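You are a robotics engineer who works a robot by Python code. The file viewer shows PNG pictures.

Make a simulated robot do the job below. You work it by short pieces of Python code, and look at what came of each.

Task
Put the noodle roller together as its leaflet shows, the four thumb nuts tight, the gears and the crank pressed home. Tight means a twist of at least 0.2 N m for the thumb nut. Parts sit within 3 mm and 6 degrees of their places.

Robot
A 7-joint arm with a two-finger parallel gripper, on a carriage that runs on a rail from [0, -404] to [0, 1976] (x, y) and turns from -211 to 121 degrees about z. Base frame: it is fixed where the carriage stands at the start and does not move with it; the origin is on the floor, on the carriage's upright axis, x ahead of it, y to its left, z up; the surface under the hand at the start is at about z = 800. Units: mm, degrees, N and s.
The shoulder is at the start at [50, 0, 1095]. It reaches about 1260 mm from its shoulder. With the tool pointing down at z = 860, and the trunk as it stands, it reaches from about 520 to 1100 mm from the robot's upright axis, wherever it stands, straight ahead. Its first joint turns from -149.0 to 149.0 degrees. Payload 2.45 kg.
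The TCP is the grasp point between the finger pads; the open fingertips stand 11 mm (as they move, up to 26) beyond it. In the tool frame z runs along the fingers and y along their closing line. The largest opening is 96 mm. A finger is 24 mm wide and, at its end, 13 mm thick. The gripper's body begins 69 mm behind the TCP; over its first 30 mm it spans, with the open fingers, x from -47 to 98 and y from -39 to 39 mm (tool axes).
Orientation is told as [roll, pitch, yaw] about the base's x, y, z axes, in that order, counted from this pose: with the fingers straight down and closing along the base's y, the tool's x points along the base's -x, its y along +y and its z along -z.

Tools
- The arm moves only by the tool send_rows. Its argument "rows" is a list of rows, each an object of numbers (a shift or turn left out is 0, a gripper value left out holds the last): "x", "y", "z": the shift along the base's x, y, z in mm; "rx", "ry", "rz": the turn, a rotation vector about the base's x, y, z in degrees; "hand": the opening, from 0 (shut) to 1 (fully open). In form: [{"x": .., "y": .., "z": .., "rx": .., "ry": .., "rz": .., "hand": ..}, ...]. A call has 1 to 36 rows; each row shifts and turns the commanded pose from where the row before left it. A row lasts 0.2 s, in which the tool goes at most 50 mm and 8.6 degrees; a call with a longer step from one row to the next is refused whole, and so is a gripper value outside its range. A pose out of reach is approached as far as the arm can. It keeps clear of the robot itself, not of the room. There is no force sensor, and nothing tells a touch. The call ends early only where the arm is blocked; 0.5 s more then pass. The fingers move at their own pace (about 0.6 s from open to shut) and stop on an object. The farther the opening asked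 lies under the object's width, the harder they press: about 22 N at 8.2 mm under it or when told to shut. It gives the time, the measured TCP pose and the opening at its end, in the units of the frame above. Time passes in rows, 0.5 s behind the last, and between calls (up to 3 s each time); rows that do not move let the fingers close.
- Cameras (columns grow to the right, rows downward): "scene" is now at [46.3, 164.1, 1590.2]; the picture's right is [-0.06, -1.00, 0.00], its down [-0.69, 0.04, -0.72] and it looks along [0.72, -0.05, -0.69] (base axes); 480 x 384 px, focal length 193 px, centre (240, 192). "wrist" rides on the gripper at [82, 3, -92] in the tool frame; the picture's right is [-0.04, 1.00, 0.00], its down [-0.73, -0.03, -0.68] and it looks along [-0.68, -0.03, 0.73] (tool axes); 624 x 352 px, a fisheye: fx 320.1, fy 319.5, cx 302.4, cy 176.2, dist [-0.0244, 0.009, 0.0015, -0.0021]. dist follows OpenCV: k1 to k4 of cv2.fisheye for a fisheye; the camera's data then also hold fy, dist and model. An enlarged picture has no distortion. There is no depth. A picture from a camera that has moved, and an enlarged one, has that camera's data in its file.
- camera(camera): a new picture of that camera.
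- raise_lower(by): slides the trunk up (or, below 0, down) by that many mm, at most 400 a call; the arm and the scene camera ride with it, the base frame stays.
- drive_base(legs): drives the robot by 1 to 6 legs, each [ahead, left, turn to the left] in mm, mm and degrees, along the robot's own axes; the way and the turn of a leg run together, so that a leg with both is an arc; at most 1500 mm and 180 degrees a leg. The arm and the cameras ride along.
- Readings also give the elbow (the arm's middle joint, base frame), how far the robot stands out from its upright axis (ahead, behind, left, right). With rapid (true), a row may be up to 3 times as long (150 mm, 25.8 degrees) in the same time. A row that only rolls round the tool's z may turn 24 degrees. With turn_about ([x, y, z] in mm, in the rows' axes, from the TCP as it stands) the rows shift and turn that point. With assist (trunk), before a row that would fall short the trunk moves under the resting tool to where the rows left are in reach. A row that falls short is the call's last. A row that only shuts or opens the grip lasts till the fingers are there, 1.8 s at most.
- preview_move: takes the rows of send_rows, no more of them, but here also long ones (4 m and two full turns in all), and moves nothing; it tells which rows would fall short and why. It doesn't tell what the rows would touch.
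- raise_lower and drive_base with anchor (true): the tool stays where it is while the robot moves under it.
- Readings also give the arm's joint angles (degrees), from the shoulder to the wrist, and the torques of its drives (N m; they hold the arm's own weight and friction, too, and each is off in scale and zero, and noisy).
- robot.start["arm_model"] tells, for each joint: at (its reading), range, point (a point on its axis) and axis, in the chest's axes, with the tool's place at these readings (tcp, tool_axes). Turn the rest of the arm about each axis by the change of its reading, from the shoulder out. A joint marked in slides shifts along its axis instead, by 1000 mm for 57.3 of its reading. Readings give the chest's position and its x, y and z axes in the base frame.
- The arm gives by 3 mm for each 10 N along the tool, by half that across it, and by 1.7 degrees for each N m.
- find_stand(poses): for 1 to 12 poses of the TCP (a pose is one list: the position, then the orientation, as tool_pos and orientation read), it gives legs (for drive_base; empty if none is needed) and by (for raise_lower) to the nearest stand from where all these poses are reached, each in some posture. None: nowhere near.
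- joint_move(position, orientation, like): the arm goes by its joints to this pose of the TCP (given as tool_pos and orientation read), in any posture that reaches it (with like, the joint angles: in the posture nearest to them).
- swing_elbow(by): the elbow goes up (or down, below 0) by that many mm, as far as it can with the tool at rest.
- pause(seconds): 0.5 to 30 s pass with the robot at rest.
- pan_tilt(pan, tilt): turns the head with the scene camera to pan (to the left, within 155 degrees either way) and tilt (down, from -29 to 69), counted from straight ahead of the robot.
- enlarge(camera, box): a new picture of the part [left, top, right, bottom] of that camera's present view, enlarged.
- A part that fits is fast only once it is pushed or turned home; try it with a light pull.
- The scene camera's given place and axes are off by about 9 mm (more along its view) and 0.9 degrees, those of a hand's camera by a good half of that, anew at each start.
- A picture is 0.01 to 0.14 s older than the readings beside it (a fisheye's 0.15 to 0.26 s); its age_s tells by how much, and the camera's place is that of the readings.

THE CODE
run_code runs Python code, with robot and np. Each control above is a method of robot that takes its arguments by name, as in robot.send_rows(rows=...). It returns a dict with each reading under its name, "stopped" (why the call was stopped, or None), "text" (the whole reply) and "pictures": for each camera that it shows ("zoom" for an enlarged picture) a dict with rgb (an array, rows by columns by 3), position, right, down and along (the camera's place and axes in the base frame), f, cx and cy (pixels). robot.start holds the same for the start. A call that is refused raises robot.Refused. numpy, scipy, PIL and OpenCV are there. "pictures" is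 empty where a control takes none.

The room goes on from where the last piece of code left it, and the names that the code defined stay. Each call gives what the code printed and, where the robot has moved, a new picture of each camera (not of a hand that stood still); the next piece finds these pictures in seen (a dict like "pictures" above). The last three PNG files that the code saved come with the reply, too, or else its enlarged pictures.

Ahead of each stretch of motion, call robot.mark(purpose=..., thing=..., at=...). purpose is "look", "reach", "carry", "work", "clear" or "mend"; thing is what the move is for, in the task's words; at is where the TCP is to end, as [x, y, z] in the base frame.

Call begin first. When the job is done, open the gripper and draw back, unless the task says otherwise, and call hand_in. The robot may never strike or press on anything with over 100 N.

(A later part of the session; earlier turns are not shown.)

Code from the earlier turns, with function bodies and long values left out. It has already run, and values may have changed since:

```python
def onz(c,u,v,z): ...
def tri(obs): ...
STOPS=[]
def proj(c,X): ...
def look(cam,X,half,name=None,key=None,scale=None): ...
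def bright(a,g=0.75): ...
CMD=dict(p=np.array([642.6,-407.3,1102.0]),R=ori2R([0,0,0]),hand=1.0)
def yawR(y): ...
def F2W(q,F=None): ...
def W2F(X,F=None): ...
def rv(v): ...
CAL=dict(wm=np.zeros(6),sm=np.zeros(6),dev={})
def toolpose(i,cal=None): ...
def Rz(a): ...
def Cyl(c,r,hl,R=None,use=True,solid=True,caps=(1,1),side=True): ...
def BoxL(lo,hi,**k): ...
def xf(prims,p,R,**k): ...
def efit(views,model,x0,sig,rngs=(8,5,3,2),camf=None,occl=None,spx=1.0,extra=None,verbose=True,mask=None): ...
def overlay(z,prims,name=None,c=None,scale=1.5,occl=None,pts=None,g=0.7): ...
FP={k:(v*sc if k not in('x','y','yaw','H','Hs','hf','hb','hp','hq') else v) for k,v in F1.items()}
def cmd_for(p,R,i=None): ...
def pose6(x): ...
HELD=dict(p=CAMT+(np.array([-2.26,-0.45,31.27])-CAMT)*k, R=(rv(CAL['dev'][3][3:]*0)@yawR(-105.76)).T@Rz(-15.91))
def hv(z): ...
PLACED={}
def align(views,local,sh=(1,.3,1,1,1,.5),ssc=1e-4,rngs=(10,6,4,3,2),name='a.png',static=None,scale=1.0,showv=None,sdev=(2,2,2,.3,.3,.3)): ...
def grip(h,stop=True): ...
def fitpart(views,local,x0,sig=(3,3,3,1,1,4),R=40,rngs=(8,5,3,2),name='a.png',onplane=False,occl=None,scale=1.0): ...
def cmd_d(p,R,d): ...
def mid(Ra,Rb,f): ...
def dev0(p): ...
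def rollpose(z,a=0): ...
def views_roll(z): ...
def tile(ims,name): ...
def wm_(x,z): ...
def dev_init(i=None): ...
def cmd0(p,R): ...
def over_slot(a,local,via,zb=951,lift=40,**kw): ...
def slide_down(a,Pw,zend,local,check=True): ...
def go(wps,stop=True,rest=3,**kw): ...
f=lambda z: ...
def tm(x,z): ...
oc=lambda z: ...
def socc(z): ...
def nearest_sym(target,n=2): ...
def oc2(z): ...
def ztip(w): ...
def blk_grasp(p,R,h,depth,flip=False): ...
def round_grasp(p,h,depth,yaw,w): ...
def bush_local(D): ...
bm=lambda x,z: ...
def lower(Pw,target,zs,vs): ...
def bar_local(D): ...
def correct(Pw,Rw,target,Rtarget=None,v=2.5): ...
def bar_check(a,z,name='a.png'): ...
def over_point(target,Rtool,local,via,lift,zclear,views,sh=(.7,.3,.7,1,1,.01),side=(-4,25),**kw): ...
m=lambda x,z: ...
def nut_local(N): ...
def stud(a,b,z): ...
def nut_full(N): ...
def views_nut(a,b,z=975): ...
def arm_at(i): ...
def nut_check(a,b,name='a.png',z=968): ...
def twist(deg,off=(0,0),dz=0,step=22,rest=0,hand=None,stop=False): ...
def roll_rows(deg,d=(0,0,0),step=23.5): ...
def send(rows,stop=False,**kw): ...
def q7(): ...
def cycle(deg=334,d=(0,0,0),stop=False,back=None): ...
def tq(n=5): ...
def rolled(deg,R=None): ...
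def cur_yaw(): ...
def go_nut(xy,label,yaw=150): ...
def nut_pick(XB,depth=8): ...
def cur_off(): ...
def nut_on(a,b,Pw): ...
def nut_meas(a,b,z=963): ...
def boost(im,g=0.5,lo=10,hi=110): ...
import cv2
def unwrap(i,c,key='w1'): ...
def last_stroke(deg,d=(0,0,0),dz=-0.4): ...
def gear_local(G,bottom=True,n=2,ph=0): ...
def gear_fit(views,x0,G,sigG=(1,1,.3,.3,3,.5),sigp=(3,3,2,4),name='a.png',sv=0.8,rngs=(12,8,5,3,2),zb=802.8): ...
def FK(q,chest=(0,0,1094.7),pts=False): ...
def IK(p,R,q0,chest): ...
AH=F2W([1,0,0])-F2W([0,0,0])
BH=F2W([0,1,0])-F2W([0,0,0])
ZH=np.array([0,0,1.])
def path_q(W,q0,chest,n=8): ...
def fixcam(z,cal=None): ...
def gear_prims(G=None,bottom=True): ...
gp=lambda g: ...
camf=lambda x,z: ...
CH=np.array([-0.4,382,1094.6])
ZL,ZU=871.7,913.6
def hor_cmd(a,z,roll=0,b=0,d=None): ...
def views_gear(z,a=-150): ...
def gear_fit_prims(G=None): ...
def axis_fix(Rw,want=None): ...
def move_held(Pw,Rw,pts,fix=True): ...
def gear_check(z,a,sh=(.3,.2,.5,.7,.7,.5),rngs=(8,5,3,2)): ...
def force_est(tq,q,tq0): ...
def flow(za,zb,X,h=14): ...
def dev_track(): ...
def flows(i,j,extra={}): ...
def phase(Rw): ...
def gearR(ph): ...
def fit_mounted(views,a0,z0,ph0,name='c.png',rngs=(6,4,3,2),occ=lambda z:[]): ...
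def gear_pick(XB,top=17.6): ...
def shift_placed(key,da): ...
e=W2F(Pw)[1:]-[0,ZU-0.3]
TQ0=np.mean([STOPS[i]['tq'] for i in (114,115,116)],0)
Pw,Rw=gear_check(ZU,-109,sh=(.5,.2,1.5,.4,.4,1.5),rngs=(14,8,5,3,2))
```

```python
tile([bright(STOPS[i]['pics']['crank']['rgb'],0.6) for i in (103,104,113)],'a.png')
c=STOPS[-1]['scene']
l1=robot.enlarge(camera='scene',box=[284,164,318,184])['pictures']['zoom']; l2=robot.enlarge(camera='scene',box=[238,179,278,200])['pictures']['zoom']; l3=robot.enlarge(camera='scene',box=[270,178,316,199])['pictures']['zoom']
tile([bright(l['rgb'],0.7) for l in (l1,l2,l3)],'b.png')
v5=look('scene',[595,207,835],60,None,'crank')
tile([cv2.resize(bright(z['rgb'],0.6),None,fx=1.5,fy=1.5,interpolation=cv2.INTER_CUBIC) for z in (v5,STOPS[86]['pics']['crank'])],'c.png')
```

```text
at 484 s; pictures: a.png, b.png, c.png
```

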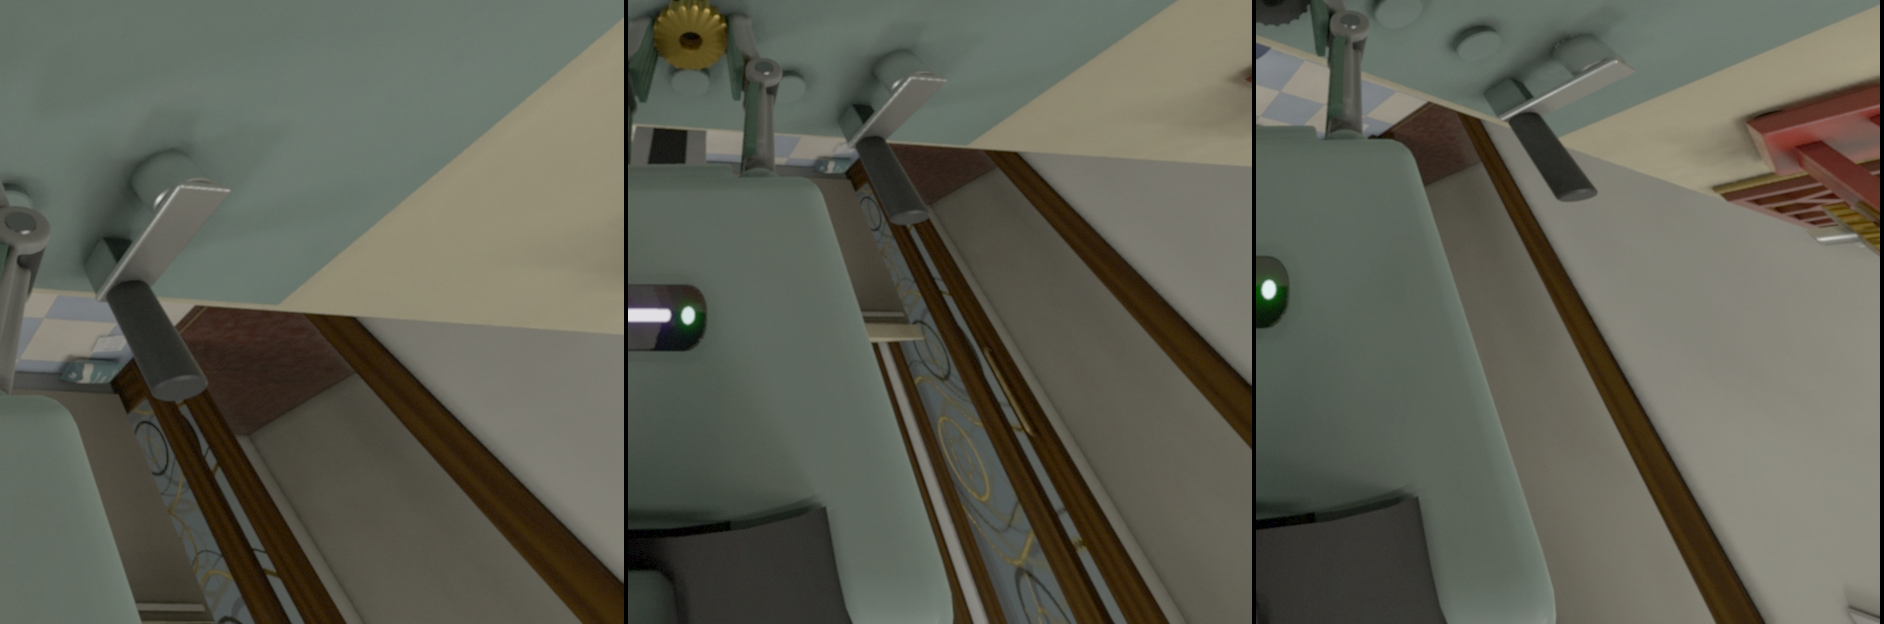

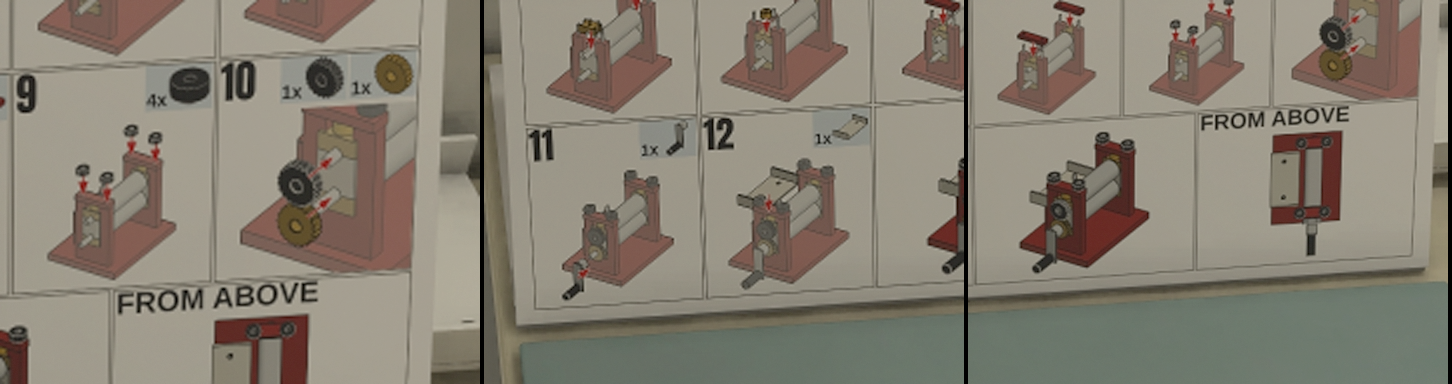

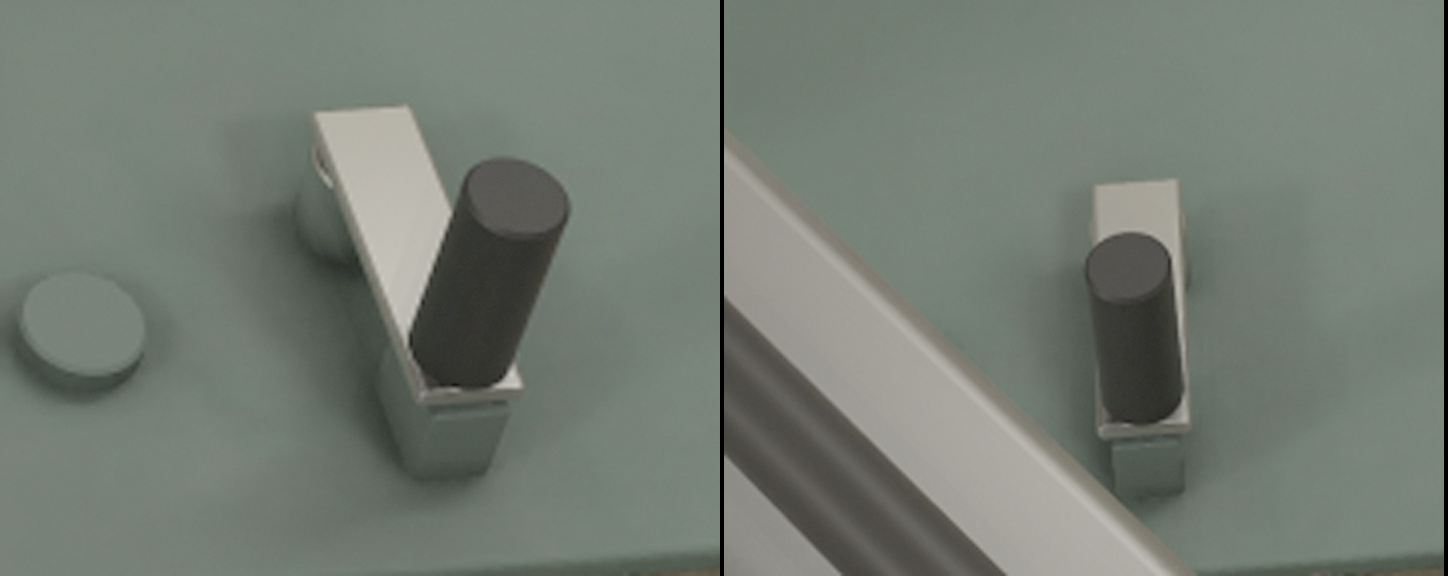

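```python
z102=STOPS[102]['pics']['crank']; z103=STOPS[103]['pics']['crank']; z104=STOPS[104]['pics']['crank']; z113=STOPS[113]['pics']['crank']
c102,c103,c104,c113=[fixcam(z) for z in (z102,z103,z104,z113)]
print('far-left',tri([(c102,1001-772,236),(c103,178,186),(c104,908-628,77),(c113,1617-1256,60)]))
print('far-right',tri([(c102,1067-772,238),(c103,229,189),(c104,945-628,79),(c113,1634-1256,69)]))
print('near-left',tri([(c102,924-772,438),(c103,100,298),(c104,853-628,146),(c113,1504-1256,119)]))
print('handle top',tri([(c102,1005-772,504),(c103,180,387),(c104,910-628,216),(c113,1578-1256,193)]))
cs=fixcam(v5)
for u,v in [(313,113),(409,106),(520,384),(420,390)]: print(onz(cs,u/1.5,v/1.5,828))
for i in (23,50): print(STOPS[i]['pics']['crank']['cam'])
tile([cv2.resize(bright(z['rgb'],0.6)[y0:y0+220,x0:x0+220],None,fx=2.8,fy=2.8,interpolation=cv2.INTER_CUBIC) for z,x0,y0 in ((z102,130,170),(z103,70,110),(z113,220,0))],'a.png')
```

```text
far-left (array([631.05, 215.94, 829.68]), [1.14, 0.58, 0.47, 0.9])
far-right (array([631.44, 195.05, 828.89]), [0.29, 0.43, 0.53, 0.24])
near-left (array([561.26, 213.89, 829.21]), [1.58, 1.05, 1.85, 0.28])
handle top (array([569.84, 205.01, 879.11]), [1.12, 0.44, 0.75, 0.68])
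[628.81 217.1  828.  ]
[628.86 196.68 828.  ]
[558.16 197.47 828.  ]
[558.48 217.52 828.  ]
wrist
wrist
at 484 s; pictures: a.png
```

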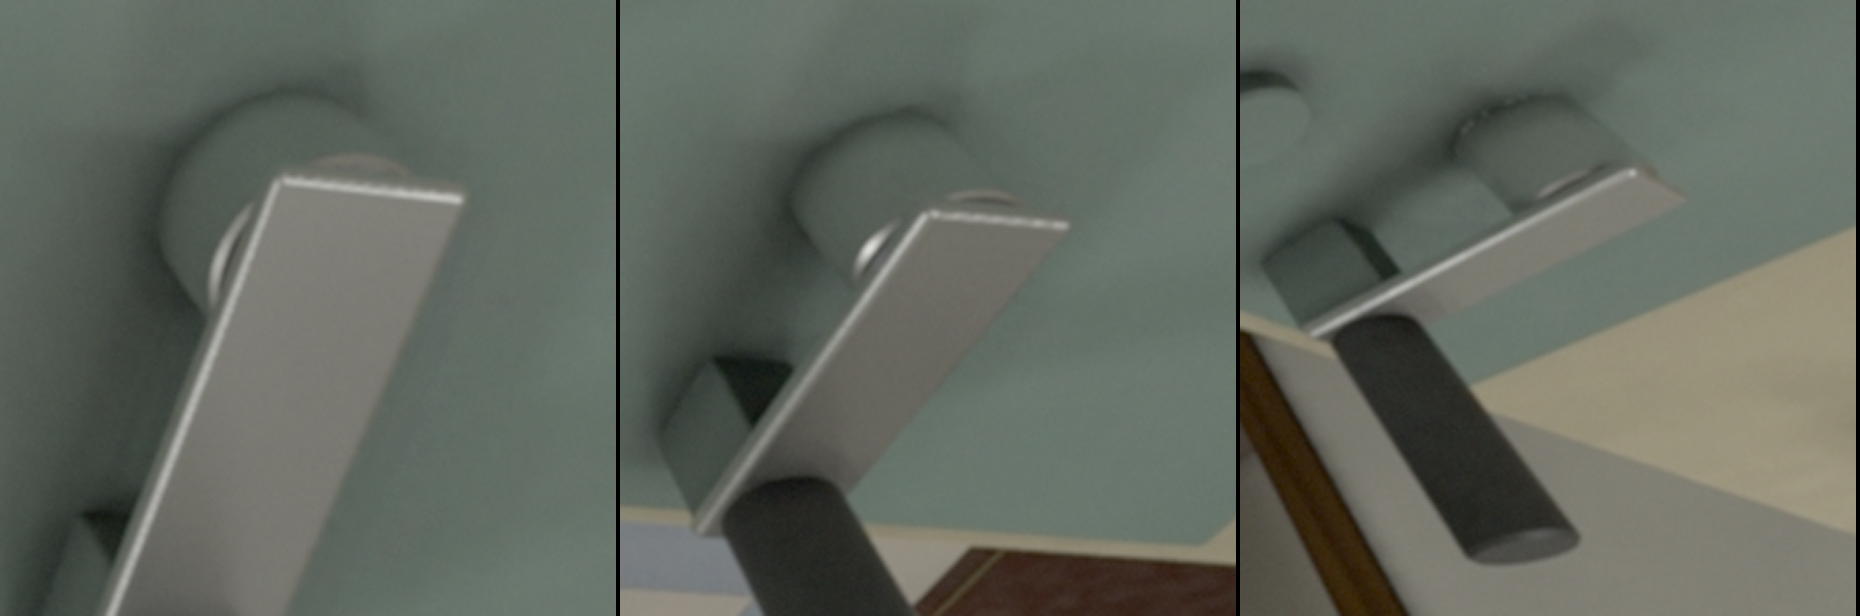

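```python
CK=dict(e1=10.,e2=60.,w=10.,t=4.,rh=12.,H=24.,d=50.,rg=9.,Hg=50.)
def crank_local(C):
    """origin: hub axis at the arm's outer face; z out of that face (along the handle); the handle lies towards -x"""
    return [BoxL([-C['e2'],-C['w'],-C['t']],[C['e1'],C['w'],0],rb=0.5),Cyl([0,0,-(C['t']+C['H'])/2],C['rh'],(C['H']-C['t'])/2,caps=(.6,.3)),Cyl([-C['d'],0,C['Hg']/2],C['rg'],C['Hg']/2,caps=(0.3,1))]
def crank_fit(views,x0,C,sigC,name='a.png',sv=0.8,rngs=(8,5,3,2),crop=None):
    ids=[id(v) for v in views]; keys=list(C); nv=len(views); n=6+len(keys)
    def model(x,z):
        g=dict(zip(keys,x[6:n])); j=ids.index(id(z)); p,R=pose6(x[:6])
        return xf(crank_local(g),p+x[n+3*j:n+3+3*j],R)
    X0=np.r_[x0,[C[k] for k in keys],np.zeros(3*nv)]; S=np.r_[3,3,3,1,1,3,sigC,np.full(3*nv,sv)]
    x,sd=efit(views,model,X0,S,rngs=rngs,occl=hv); g=dict(zip(keys,x[6:n])); print(x[:6],sd[:6],{k:round(float(v),2) for k,v in g.items()},sd[6:n],'\n',x[n:].reshape(-1,3))
    ims=[]
    for z in views:
        im=overlay(z,model(x,z),occl=hv(z),scale=2,g=0.6); u=(proj(fixcam(z),x[:3]+[-22,0,10])[0]*2).astype(int); h=330; ims.append(im[max(0,u[1]-h):u[1]+h,max(0,u[0]-240):u[0]+240])
    tile(ims,name); return x[:6],g
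XC,CK1=crank_fit([z102,z103,z104,z113],[621.2,205.3,829.2,0,0,1],CK,[1,1,1,1.5,1.5,3,1,1,3])
```

```text
fit (stop,n,med px) [(102, 204, 0.33), (103, 203, 0.65), (104, 201, 0.46), (113, 210, 0.33)]
[621.65 206.03 831.46   0.01   0.08  -0.33] [0.53 0.78 0.76 0.2  0.18 0.17] {'e1': 10.03, 'e2': 60.68, 'w': 10.28, 't': 2.04, 'rh': 11.88, 'H': 26.36, 'd': 51.47, 'rg': 9.75, 'Hg': 49.15} [0.11 0.3  0.08 0.17 0.08 0.41 0.26 0.06 0.27] 
 [[-0.66 -0.35  0.17]
 [-0.02  0.15 -0.43]
 [ 1.02 -0.    0.56]
 [-0.31  0.25 -0.15]]
at 484 s; pictures: a.png
```

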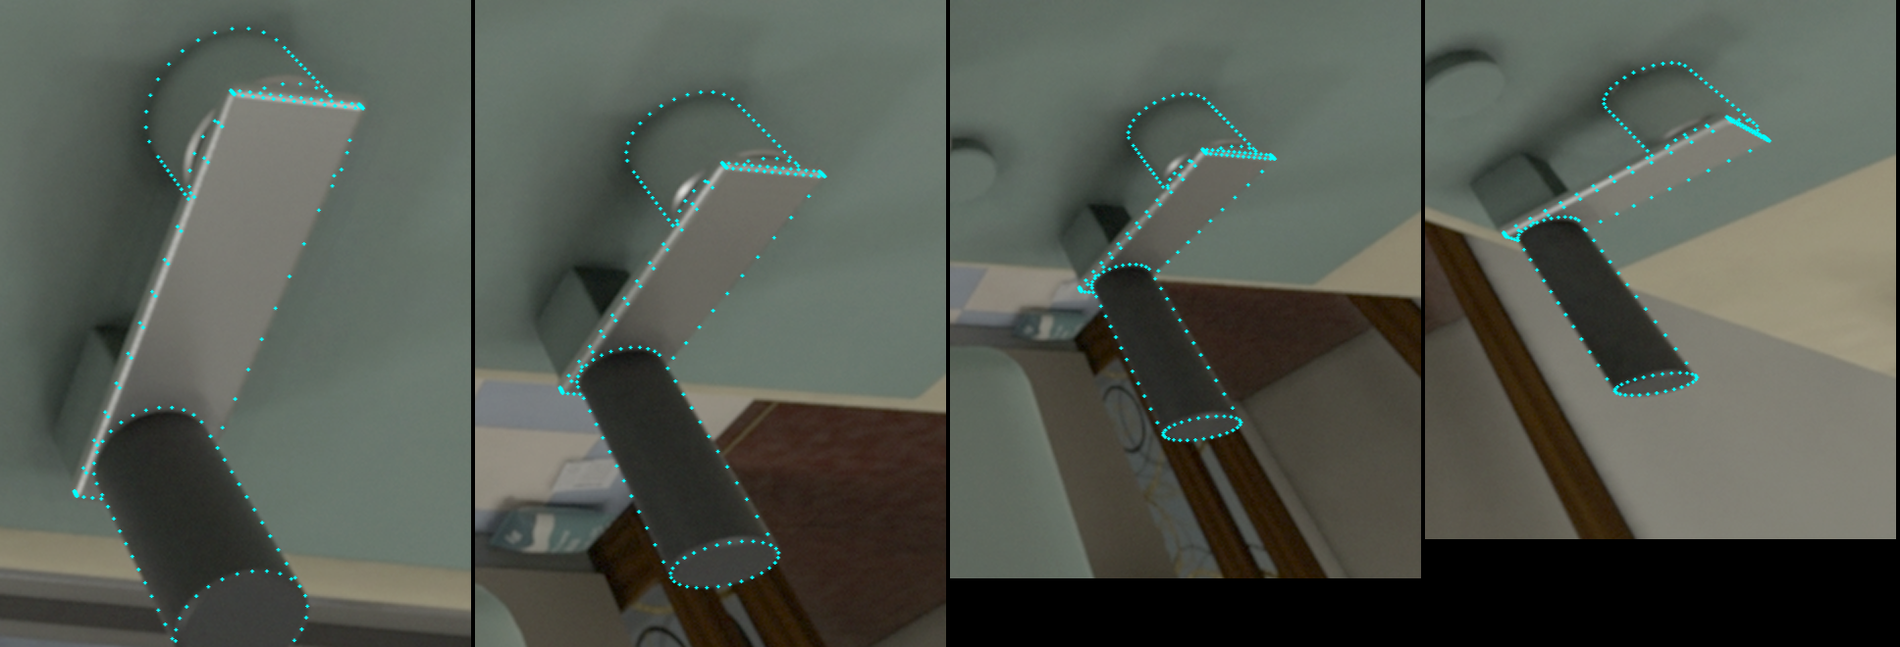

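```python
CK=dict(CK1); CK['t']=3.5
go([(CMD['p']+AH*4.3,CMD['R'],None,2.2)],stop=False)
P0,Ra=CMD['p'].copy(),CMD['R'].copy()
robot.mark(purpose='clear',thing='black gear',at=[float(v) for v in P0-AH*30])
grip(54/96,stop=False)
DEVG=CAL['dev'][112].copy(); DEVG[3:]=[-0.05,-0.3,-0.2]
pg=np.r_[XC[:2],XC[2]+5.8]; Rg=yawR(180+XC[5]); p,R=cmd_d(pg-Rg@[0,-0.45,0],Rg,DEVG)
W=[(P0-AH*28,Ra,None,20),(P0-AH*42+BH*45+[0,0,22],mid(Ra,R,0.14)),(np.array([612,40,985.]),mid(Ra,R,0.55),46/96),(np.array([630,165,965.]),mid(Ra,R,0.92),40/96),(p+[2,-3,85],R),(p+[0,0,55],R),(p+[0,0,32],R,None,18)]
Q=path_q([(P0,Ra)]+[w[:2] for w in W],STOPS[-1]['q'],CH,3); print(Q.min(0),Q.max(0)); assert Q[:,2].min()>0.3 and Q[:,6].max()<170
robot.mark(purpose='reach',thing='crank',at=[float(v) for v in pg])
go(W,rest=4); dev_init()
v1=look('wrist',XC[:3]+[-12,0,-5],48,None,'crank'); v3=look('scene',F2W([-90,10,895]),100,None,'s2'); v4=look('scene',F2W([-110,0,892]),55,None,'s1')
tile([overlay(v1,xf(crank_local(CK),*pose6(XC)),occl=hv(v1),scale=1),cv2.resize(bright(v4['rgb'],0.7),None,fx=1.6,fy=1.6,interpolation=cv2.INTER_CUBIC)],'a.png')
```

```text
t 484.6 pos [595.0, -140.2, 920.2] ori [-10.8, 89.0, 158.4] w 39.4 err [-0.76  0.84 -5.59] [ 0.06  0.03 -0.2 ] stopped None
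   q [55.6, 73.7, 4.3, 4.3, 104.6, -46.4, 68.5] tq [-0.18, 17.25, -7.24, -5.68, 1.1, -0.4, -0.04] chest [0.2, 380.5, 1095.5]
t 485.2 pos [598.8, -141.0, 920.7] ori [-11.0, 89.1, 158.1] w 53.4 err [ 3.04  0.04 -5.09] [ 0.03 -0.06 -0.3 ] stopped None
   q [55.4, 73.8, 4.3, 4.3, 104.7, -46.2, 68.5] tq [0.59, 17.21, -8.51, -7.53, 1.12, -0.62, -0.11] chest [0.3, 380.4, 1095.5]
[ 17.41  73.76   1.78   1.78  -0.04 -95.17  69.12] [ 57.4   98.35   4.11   4.11 103.91 -44.54 162.71]
t 489.5 pos [618.9, 204.2, 870.6] ori [0.3, 0.0, 180.0] w 40.9 err [ 1.49  0.47 -5.43] [-0.35 -0.3   0.13] stopped None
   q [17.6, 89.3, 3.9, 3.9, -0.3, -89.3, 162.8] tq [1.59, 17.65, 1.49, -0.17, 0.03, -0.11, -0.07] chest [0.4, 380.4, 1095.5]
   stop 119 cam in tool [ 79.7    3.68 -91.58] [-0.6802, -0.0286, 0.7325]
at 490 s; pictures: scene, wrist, a.png
```

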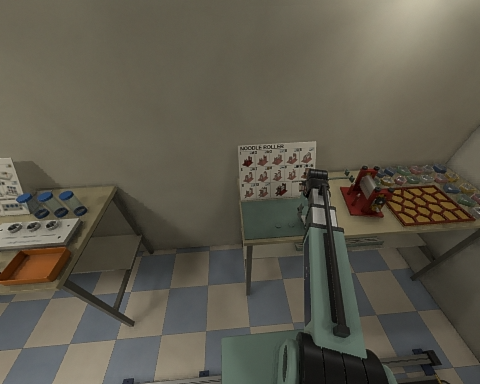

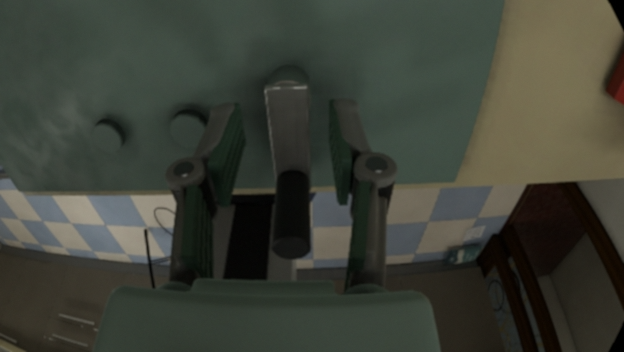

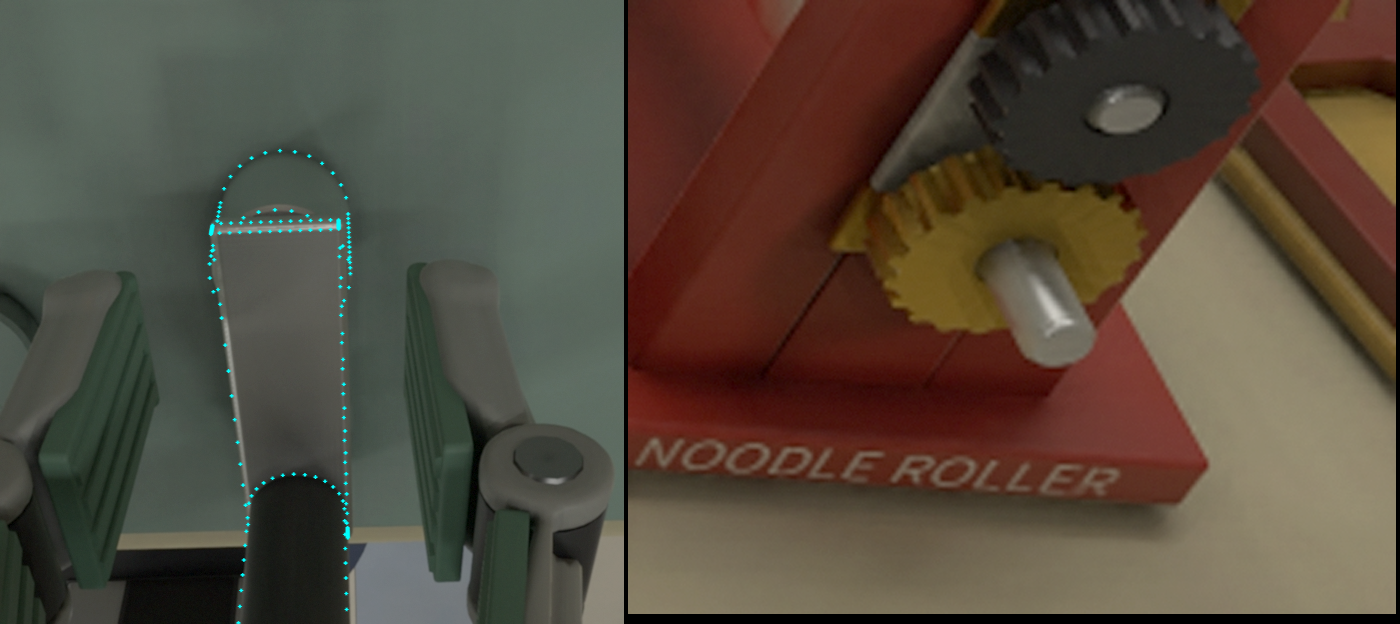

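```python
v2=look('wrist',XC[:3]+[-28,0,12],70,None,'crank2')
xU=fit_mounted([v4],-108.6,ZU,1.6,name=None); xL=fit_mounted([v4],-109.7,ZL,5.2,name=None,occ=lambda z:[dict(q,use=False) for q in xf(gear_prims(),F2W([xU[0],0,ZU]),gearR(xU[3]))])
XC2,CK2=crank_fit([v1,v2,z102,z103,z104,z113],XC,CK,[.5,1,.5,.5,.5,1,1,.5,1],name='a.png')
CK=dict(CK2)
XC=fitpart([v1,v2],crank_local(CK),XC2,sig=(1.5,1.5,1.5,.1,.1,2),name=None,R=0)
pt,Rt=toolpose(len(STOPS)-1); print(Rt.T@(XC[:3]-pt))
```

```text
fit (stop,n,med px) [(119, 148, 0.71)]
gear a,b,dz,phase [-109.28    0.3    -0.23    1.96] [0.38 0.32 0.37 0.22]
fit (stop,n,med px) [(119, 151, 0.62)]
gear a,b,dz,phase [-109.5     0.66   -0.4     7.59] [0.36 0.31 0.38 0.19]
fit (stop,n,med px) [(119, 159, 0.69), (119, 196, 0.59), (102, 205, 0.37), (103, 201, 0.54), (104, 201, 0.43), (113, 208, 0.39)]
[621.58 205.86 831.41   0.06   0.05  -0.3 ] [0.41 0.44 0.55 0.12 0.14 0.07] {'e1': 10.04, 'e2': 60.79, 'w': 10.3, 't': 2.16, 'rh': 11.93, 'H': 26.7, 'd': 51.58, 'rg': 9.81, 'Hg': 48.95} [0.1  0.22 0.05 0.12 0.05 0.3  0.21 0.05 0.21] 
 [[ 0.17  0.01  0.3 ]
 [-0.16  0.01 -0.41]
 [-0.71 -0.34  0.01]
 [ 0.    0.23 -0.33]
 [ 0.96 -0.02  0.56]
 [-0.27  0.1  -0.14]]
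fit (stop,n,med px) [(119, 161, 0.75), (119, 197, 0.57)]
part [621.44 205.9  831.07   0.05   0.02  -0.29] +- [0.1  0.04 0.17 0.08 0.09 0.07]
[ 2.38 -0.18 38.31]
at 490 s; pictures: a.png
```

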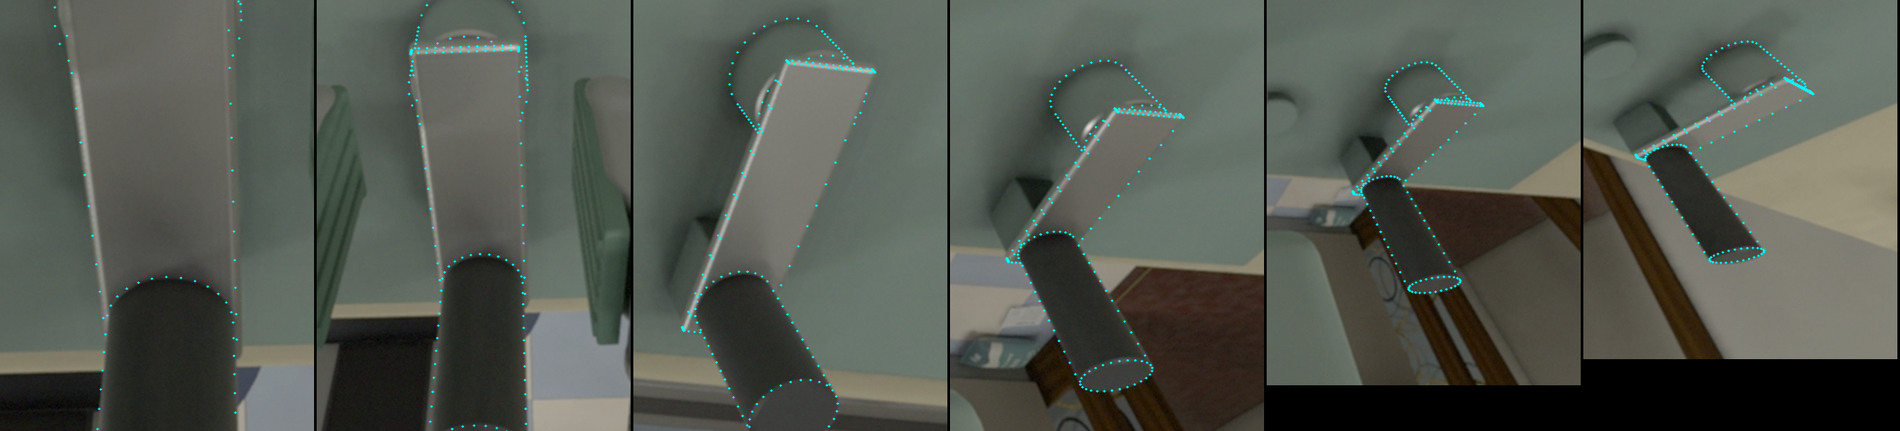

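```python
PLACED['gearL']=xf(gear_prims(),F2W([-109.6,0,ZL]),gearR(7.5)); PLACED['gearU']=xf(gear_prims(),F2W([-109.3,0,ZU]),gearR(1.9)); shift_placed('roll2',-0.6)
pg=np.r_[XC[:2],XC[2]+5.8]-Rt@[0,-0.45,0]; p,_=cmd_for(pg,Rt); R=CMD['R']; print(p,CMD['p'])
go([(p+[0,0,20],R,None,14),(p,R,None,12)],stop=False); r=grip(10/96); dev_init()
pt,Rt=toolpose(len(STOPS)-1); pc,Rc=pose6(XC); print('predicted',Rt.T@(pc-pt))
i=len(STOPS)-1; V=[look('wrist',pc+[0,0,-8],30,None,'held'),look('wrist',pc+[-28,0,12],62,None,'held2')]
hp,hR=Rt.T@(pc-pt),Rt.T@Rc
m=lambda x,z: xf(crank_local(CK),pt+Rt@(hp+x[:3]),Rt@rv(x[3:])@hR)
x,sd=efit(V,m,np.zeros(6),(1.5,1,1.5,.7,.7,2),rngs=(10,6,4,3,2),occl=hv); HELD['p'],HELD['R']=hp+x[:3],rv(x[3:])@hR; print(HELD,x,sd)
tile([overlay(z,m(x,z),occl=hv(z),scale=1) for z in V],'a.png')
```

```text
[619.69 203.3  843.52] [617.41 203.73 876.03]
t 490.9 pos [622.2, 202.4, 836.6] ori [0.3, 0.0, 180.0] w 40.9 err [ 2.51 -0.9  -6.92] [-0.35 -0.3   0.13] stopped None
   q [17.5, 86.0, 4.0, 4.0, -0.3, -86.0, 162.9] tq [1.32, 15.61, -1.05, -0.88, 0.21, 0.01, -0.05] chest [0.4, 380.4, 1095.5]
t 491.8 pos [622.3, 202.5, 836.6] ori [0.3, 0.0, 180.0] w 23.9 err [ 2.61 -0.8  -6.92] [-0.35 -0.3   0.13] stopped None
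   q [17.5, 86.0, 4.0, 4.0, -0.3, -86.0, 162.9] tq [1.39, 16.16, -0.46, -1.12, 0.12, 0.08, -0.1] chest [0.4, 380.4, 1095.5]
   stop 120
predicted [-2.1  -1.41  4.59]
fit (stop,n,med px) [(120, 110, 0.52), (120, 151, 0.73)]
{'p': array([-1.79, -0.66,  4.2 ]), 'R': array([[ 1.  , -0.  , -0.02],
       [-0.  , -1.  , -0.01],
       [-0.02,  0.01, -1.  ]])} [ 0.31  0.75 -0.39 -0.74  0.96 -0.02] [0.15 0.04 0.22 0.14 0.18 0.07]
at 492 s; pictures: scene, wrist, a.png
```

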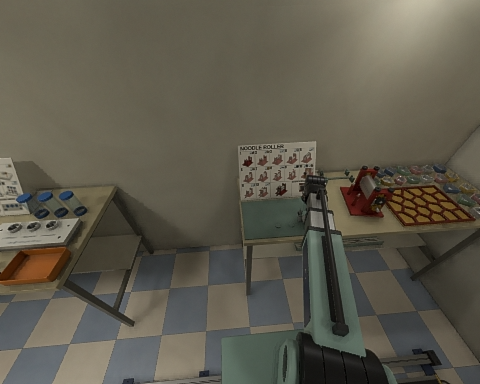

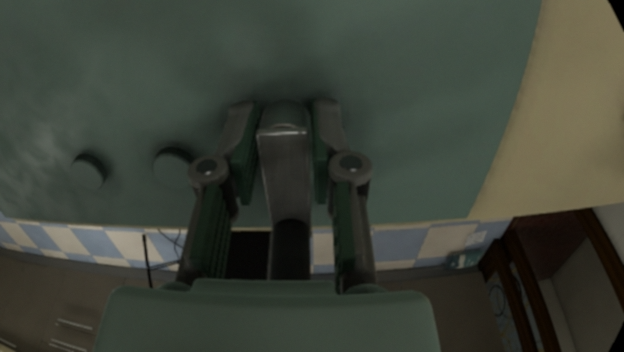

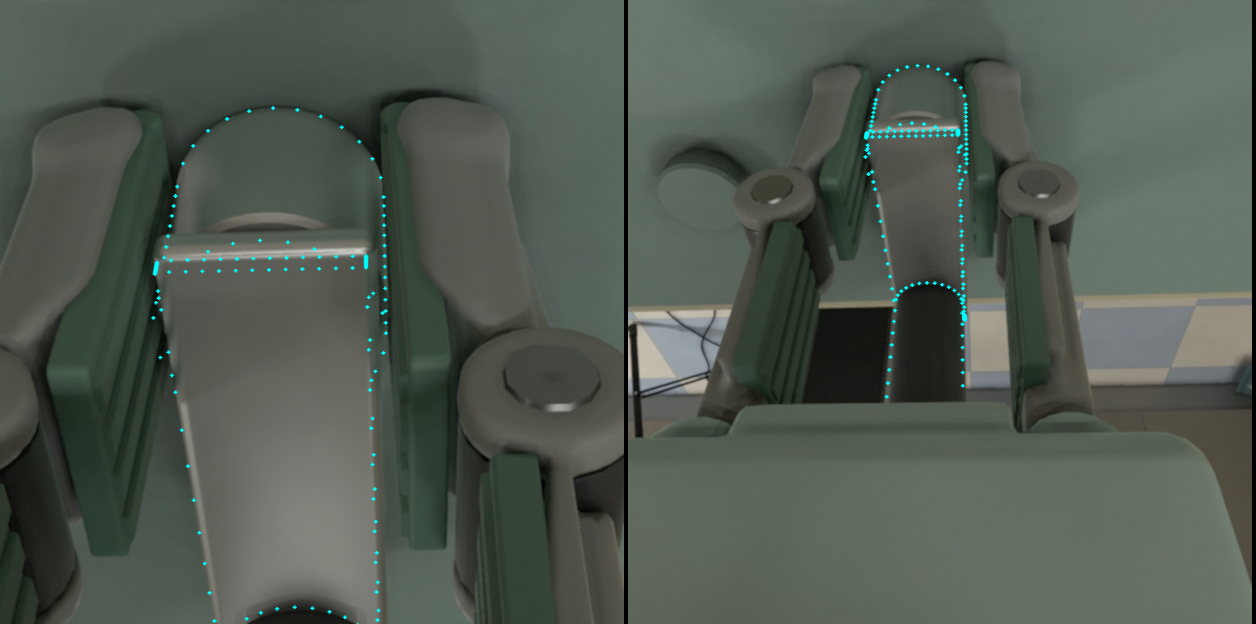

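```python
def crank_local(C):
    return [BoxL([-C['e2'],-C['w'],-C['t']],[C['e1'],C['w'],0],rb=0.5),Cyl([0,0,-(C['t2']+C['H'])/2],C['rh'],(C['H']-C['t2'])/2,caps=(1,.5)),Cyl([-C['d'],0,C['Hg']/2],C['rg'],C['Hg']/2,caps=(0.3,1))]
CK3=dict(CK,t=4.6,e1=10.4,t2=6.0,d=50.8)
pw=pt+Rt@HELD['p']; 
vv=[V[0],V[1],v1,v2,z102,z103,z104,z113]
XC3,CK4=crank_fit(vv,np.r_[XC[:2],XC[2],0,0,-0.3],CK3,[.7,1,.5,.7,.3,1,1,.5,1,1],name='b.png',rngs=(8,5,3,2))
CK=dict(CK4)
hp,hR=Rt.T@(pc-pt),Rt.T@Rc
x,sd=efit(V,m,np.zeros(6),(1.5,1,1.5,.5,.5,2),rngs=(10,6,4,3,2),occl=hv); HELD['p'],HELD['R']=hp+x[:3],rv(x[3:])@hR; print(HELD,x,sd)
tile([overlay(z,m(x,z),occl=hv(z),scale=1) for z in V],'a.png')
```

```text
fit (stop,n,med px) [(120, 114, 0.82), (120, 170, 0.69), (119, 150, 0.92), (119, 195, 0.87), (102, 204, 0.44), (103, 207, 0.71), (104, 207, 0.42), (113, 211, 0.37)]
[621.67 205.64 830.75  -0.77   0.2    0.07] [0.36 0.34 0.48 0.09 0.14 0.06] {'e1': 10.11, 'e2': 61.15, 'w': 10.39, 't': 1.9, 'rh': 11.96, 'H': 25.65, 'd': 51.5, 'rg': 9.88, 'Hg': 49.3, 't2': 5.5} [0.09 0.21 0.04 0.12 0.04 0.19 0.2  0.05 0.19 0.38] 
 [[ 0.55 -0.26 -1.18]
 [ 0.67 -0.48  0.15]
 [ 0.24  0.41  0.31]
 [-0.31  0.44 -0.05]
 [-0.92 -0.14  0.25]
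 [-0.36  0.19 -0.3 ]
 [ 0.6  -0.08  0.71]
 [-0.45 -0.1   0.09]]
fit (stop,n,med px) [(120, 114, 0.78), (120, 153, 0.65)]
{'p': array([-1.91, -0.71,  4.76]), 'R': array([[ 1.  ,  0.  , -0.03],
       [ 0.  , -1.  , -0.01],
       [-0.03,  0.01, -1.  ]])} [ 0.19  0.7   0.18 -1.01  1.86  0.12] [0.15 0.04 0.23 0.13 0.17 0.08]
at 492 s; pictures: b.png, a.png
```

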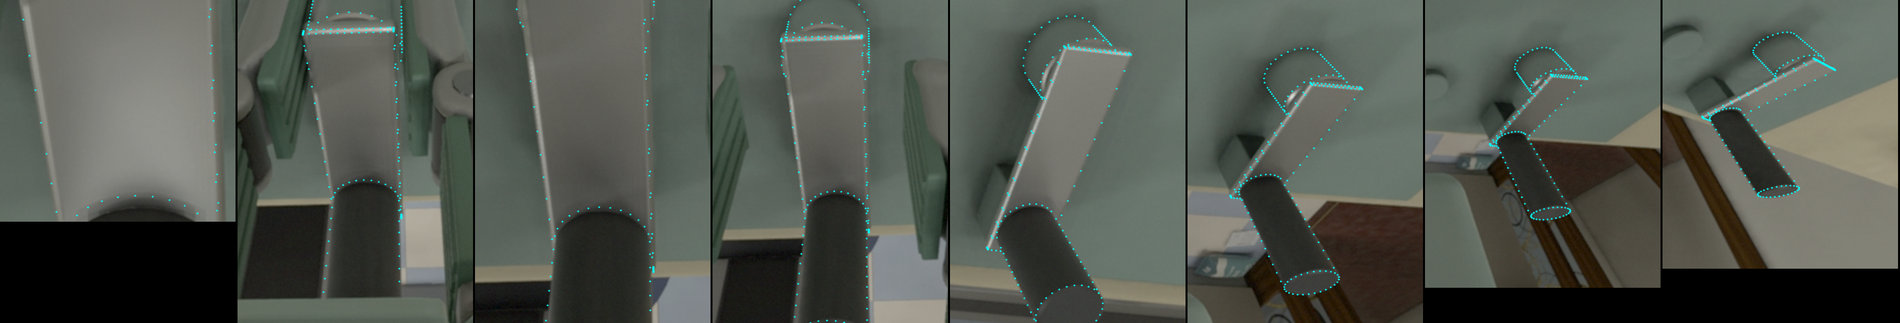

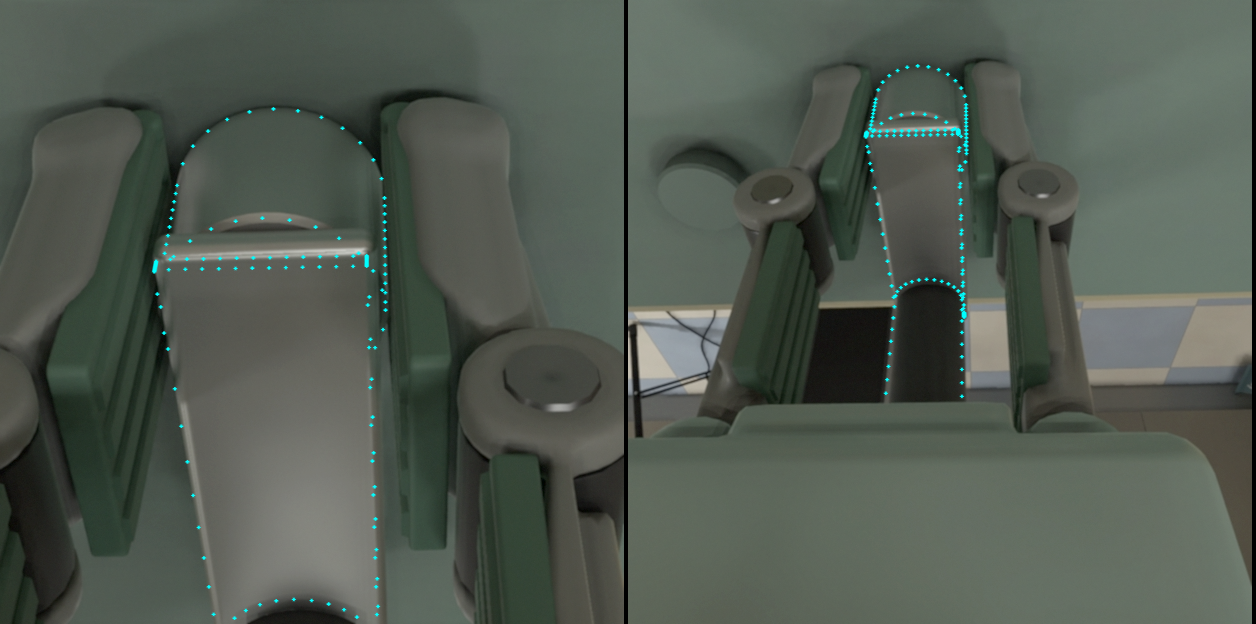

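```python
def crank_local(C):
    return [BoxL([-60.5,-10.1,-4.2],[10.2,10.1,-0.1],use=False),Cyl([0,0,-(C['t2']+C['H'])/2],C['rh'],(C['H']-C['t2'])/2,caps=(1,.4)),Cyl([-C['d'],0,C['Hg']/2],C['rg'],C['Hg']/2,caps=(0.6,1))]
CK3=dict(rh=11.95,H=25.5,d=51.,rg=9.85,Hg=49.3,t2=5.3)
vv=[v1,v2,z102,z103,z104,z113,z113]
XC3,CK4=crank_fit(vv[:6],np.r_[XC[:2],XC[2]-0.7,0,0,-0.3],CK3,[.1,1,1,.3,1,1],name='b.png',rngs=(8,5,3,2))
CK=dict(CK4); pc,Rc=pose6(np.r_[XC3[:3],0,0,XC3[5]])
hp,hR=Rt.T@(pc-pt),Rt.T@Rc
x,sd=efit(V,m,np.zeros(6),(1.5,1,1.5,.5,.5,2),rngs=(10,6,4,3,2),occl=hv); HELD['p'],HELD['R']=hp+x[:3],rv(x[3:])@hR; print(HELD,x,sd)
print('hub inner face centre in tool',HELD['p']+HELD['R']@[0,0,-CK['H']])
tile([overlay(z,m(x,z),occl=hv(z),scale=1) for z in V],'a.png')
```

```text
fit (stop,n,med px) [(119, 70, 0.38), (119, 111, 0.45), (102, 106, 0.24), (103, 108, 0.45), (104, 114, 0.52), (113, 111, 0.49)]
[621.66 205.71 831.49  -0.06   0.39  -0.06] [0.41 0.44 0.59 0.15 0.21 0.13] {'rh': 11.93, 'H': 26.4, 'd': 52.0, 'rg': 9.76, 'Hg': 48.46, 't2': 5.15} [0.05 0.34 0.23 0.04 0.26 0.56] 
 [[ 0.19  0.07 -0.14]
 [-0.05  0.03 -0.41]
 [-0.59 -0.07  0.17]
 [ 0.07  0.24 -0.36]
 [ 0.74 -0.18  0.71]
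 [-0.34 -0.1   0.11]]
fit (stop,n,med px) [(120, 49, 0.36), (120, 72, 0.26)]
{'p': array([-1.35, -0.22,  4.03]), 'R': array([[ 1.  ,  0.  , -0.01],
       [ 0.  , -1.  ,  0.01],
       [-0.01, -0.01, -1.  ]])} [ 0.52  1.   -0.14  0.27  0.47  0.25] [0.12 0.07 0.28 0.21 0.34 0.15]
hub inner face centre in tool [-1.08 -0.45 30.43]
at 492 s; pictures: b.png, a.png
```

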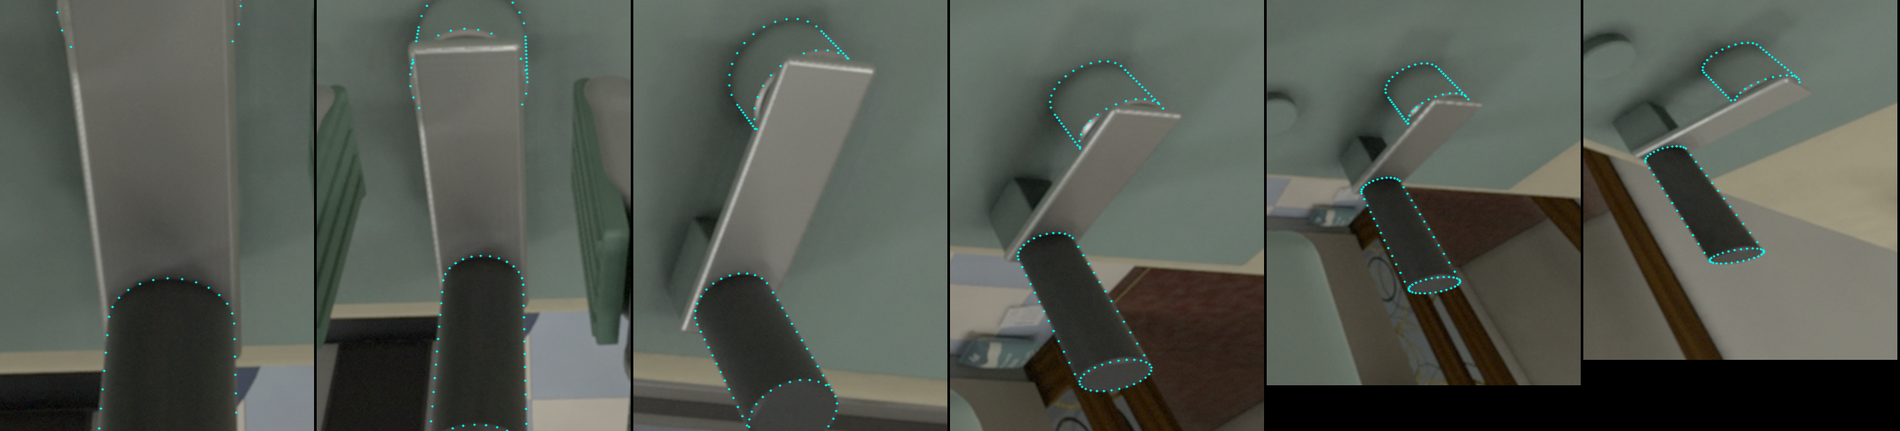

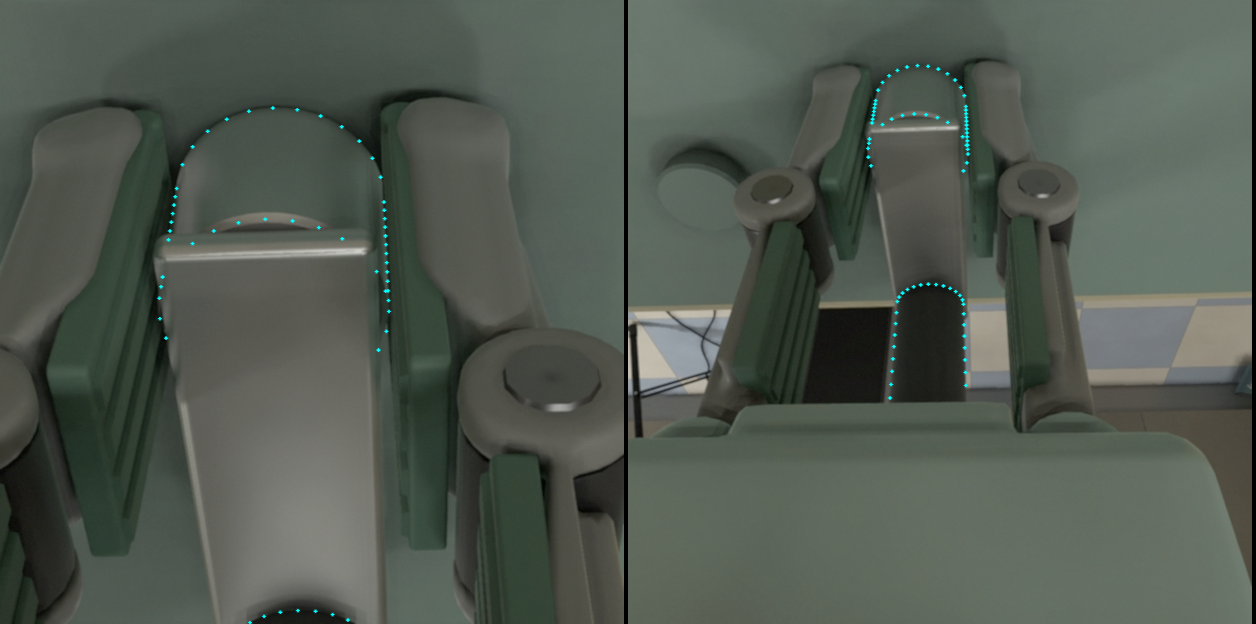

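```python
DEVH=np.r_[-3.0,1.2,-11.3,-0.25,-0.5,-0.1]
def crank_cmd(a,d=None):
    Rw=np.c_[ZH,np.cross(-AH,ZH),-AH]; Rt=Rw@HELD['R'].T; return cmd_d(F2W([a,0,ZL])-Rt@HELD['p'],Rt,DEVH if d is None else d)
robot.mark(purpose='carry',thing='crank',at=[float(v) for v in crank_cmd(-134)[0]])
p5,R5=crank_cmd(-175); P0,Ra=CMD['p'].copy(),CMD['R'].copy()
W=[(P0+[0,0,50],Ra,None,30),(np.array([622,160,950.]),mid(Ra,R5,0.14)),(np.array([600,30,965.]),mid(Ra,R5,0.52)),(p5-AH*14+BH*45+[0,0,32],mid(Ra,R5,0.9)),(p5-AH*12+[0,0,2],R5),(p5,R5,None,10)]
Q=path_q([(P0,Ra)]+[w[:2] for w in W],STOPS[-1]['q'],CH,3); print(Q.min(0),Q.max(0)); assert Q[:,2].min()>0.3
go(W,rest=4); i=len(STOPS)-1
CAL['dev'][i]=CAL['dev'][107].copy(); CAL['dev'][i][:3]+=(STOPS[i]['pos']-STOPS[i]['cmd'])-(STOPS[107]['pos']-STOPS[107]['cmd']); CAL['dev'][i][3:]=DEVH[3:]
def crank_check(a,sh=(.5,.2,.5,1,1,1),rngs=(8,5,3,2),ssc=1e-4):
    V=[look('wrist',F2W([a+12,0,ZL]),32,None,'w1'),look('wrist',F2W([a-5,0,ZL-25]),62,None,'w3'),look('wrist',F2W([-95,5,905]),95,None,'w2'),look('scene',F2W([a+3,0,ZL-20]),62,None,'s1'),look('scene',F2W([-90,10,895]),100,None,'s2')]
    Pw,Rw,k=align(V,crank_local(CK),sh=sh,rngs=rngs,showv=[V[0],V[1],V[3]],ssc=ssc); Pi=Pw+Rw@[0,0,-CK['H']]
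    print('axis in frame',(Rz(FP['yaw']).T@Rw[:,2]).round(4).tolist(),'hub mouth',W2F(Pi)-[0,0,ZL],'arm off vertical',np.degrees(np.arctan2(Rw[:,0]@BH,Rw[2,0]))); return Pw,Rw
Pw,Rw=crank_check(-175,sh=(1,.3,1,2,2,2),rngs=(16,10,6,3,2))
```

```text
[ 17.39  69.33   1.27   1.27  -0.04 -91.79  64.23] [ 60.2   96.72   3.98   3.98 106.08 -42.68 162.74]
t 496.1 pos [544.7, -129.1, 886.2] ori [-81.8, 88.6, 86.9] w 26.1 err [2.06 1.15 1.81] [ 1.07 -1.17 -0.39] stopped None
   q [59.3, 69.1, 3.6, 3.6, 107.6, -51.0, 64.4] tq [2.29, 3.43, -4.21, -1.33, -2.27, 1.99, -0.71] chest [-1.6, 383.0, 1095.1]
   stop 121 cam in tool [ 81.88   3.49 -95.05] [-0.6789, -0.0291, 0.7337]
fit (stop,n,med px) [(121, 52, 0.5), (121, 118, 0.74), (121, 1026, 0.85), (121, 13, 1.96), (121, 924, 0.83)]
dev [-3.14  2.88 -4.45  0.95 -1.37  0.06] [0.12 0.1  0.06 0.03 0.02 0.05] 
held d [ 0.66  0.82 -1.19 -0.99  5.34 -3.52] [0.19 0.07 0.28 0.24 0.56 0.14] scale 1.0 0.0001 scn [-0.18  0.17  0.19]
in hand [-0.69  0.6   2.85] | in frame [-176.62    0.85  879.25] rot [-159.86  -83.66  159.  ]
axis in frame [-0.9945, 0.013, -0.1038] hub mouth [-150.36    0.51   10.29] arm off vertical 2.281916841240424
at 496 s; pictures: scene, wrist, a.png
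```

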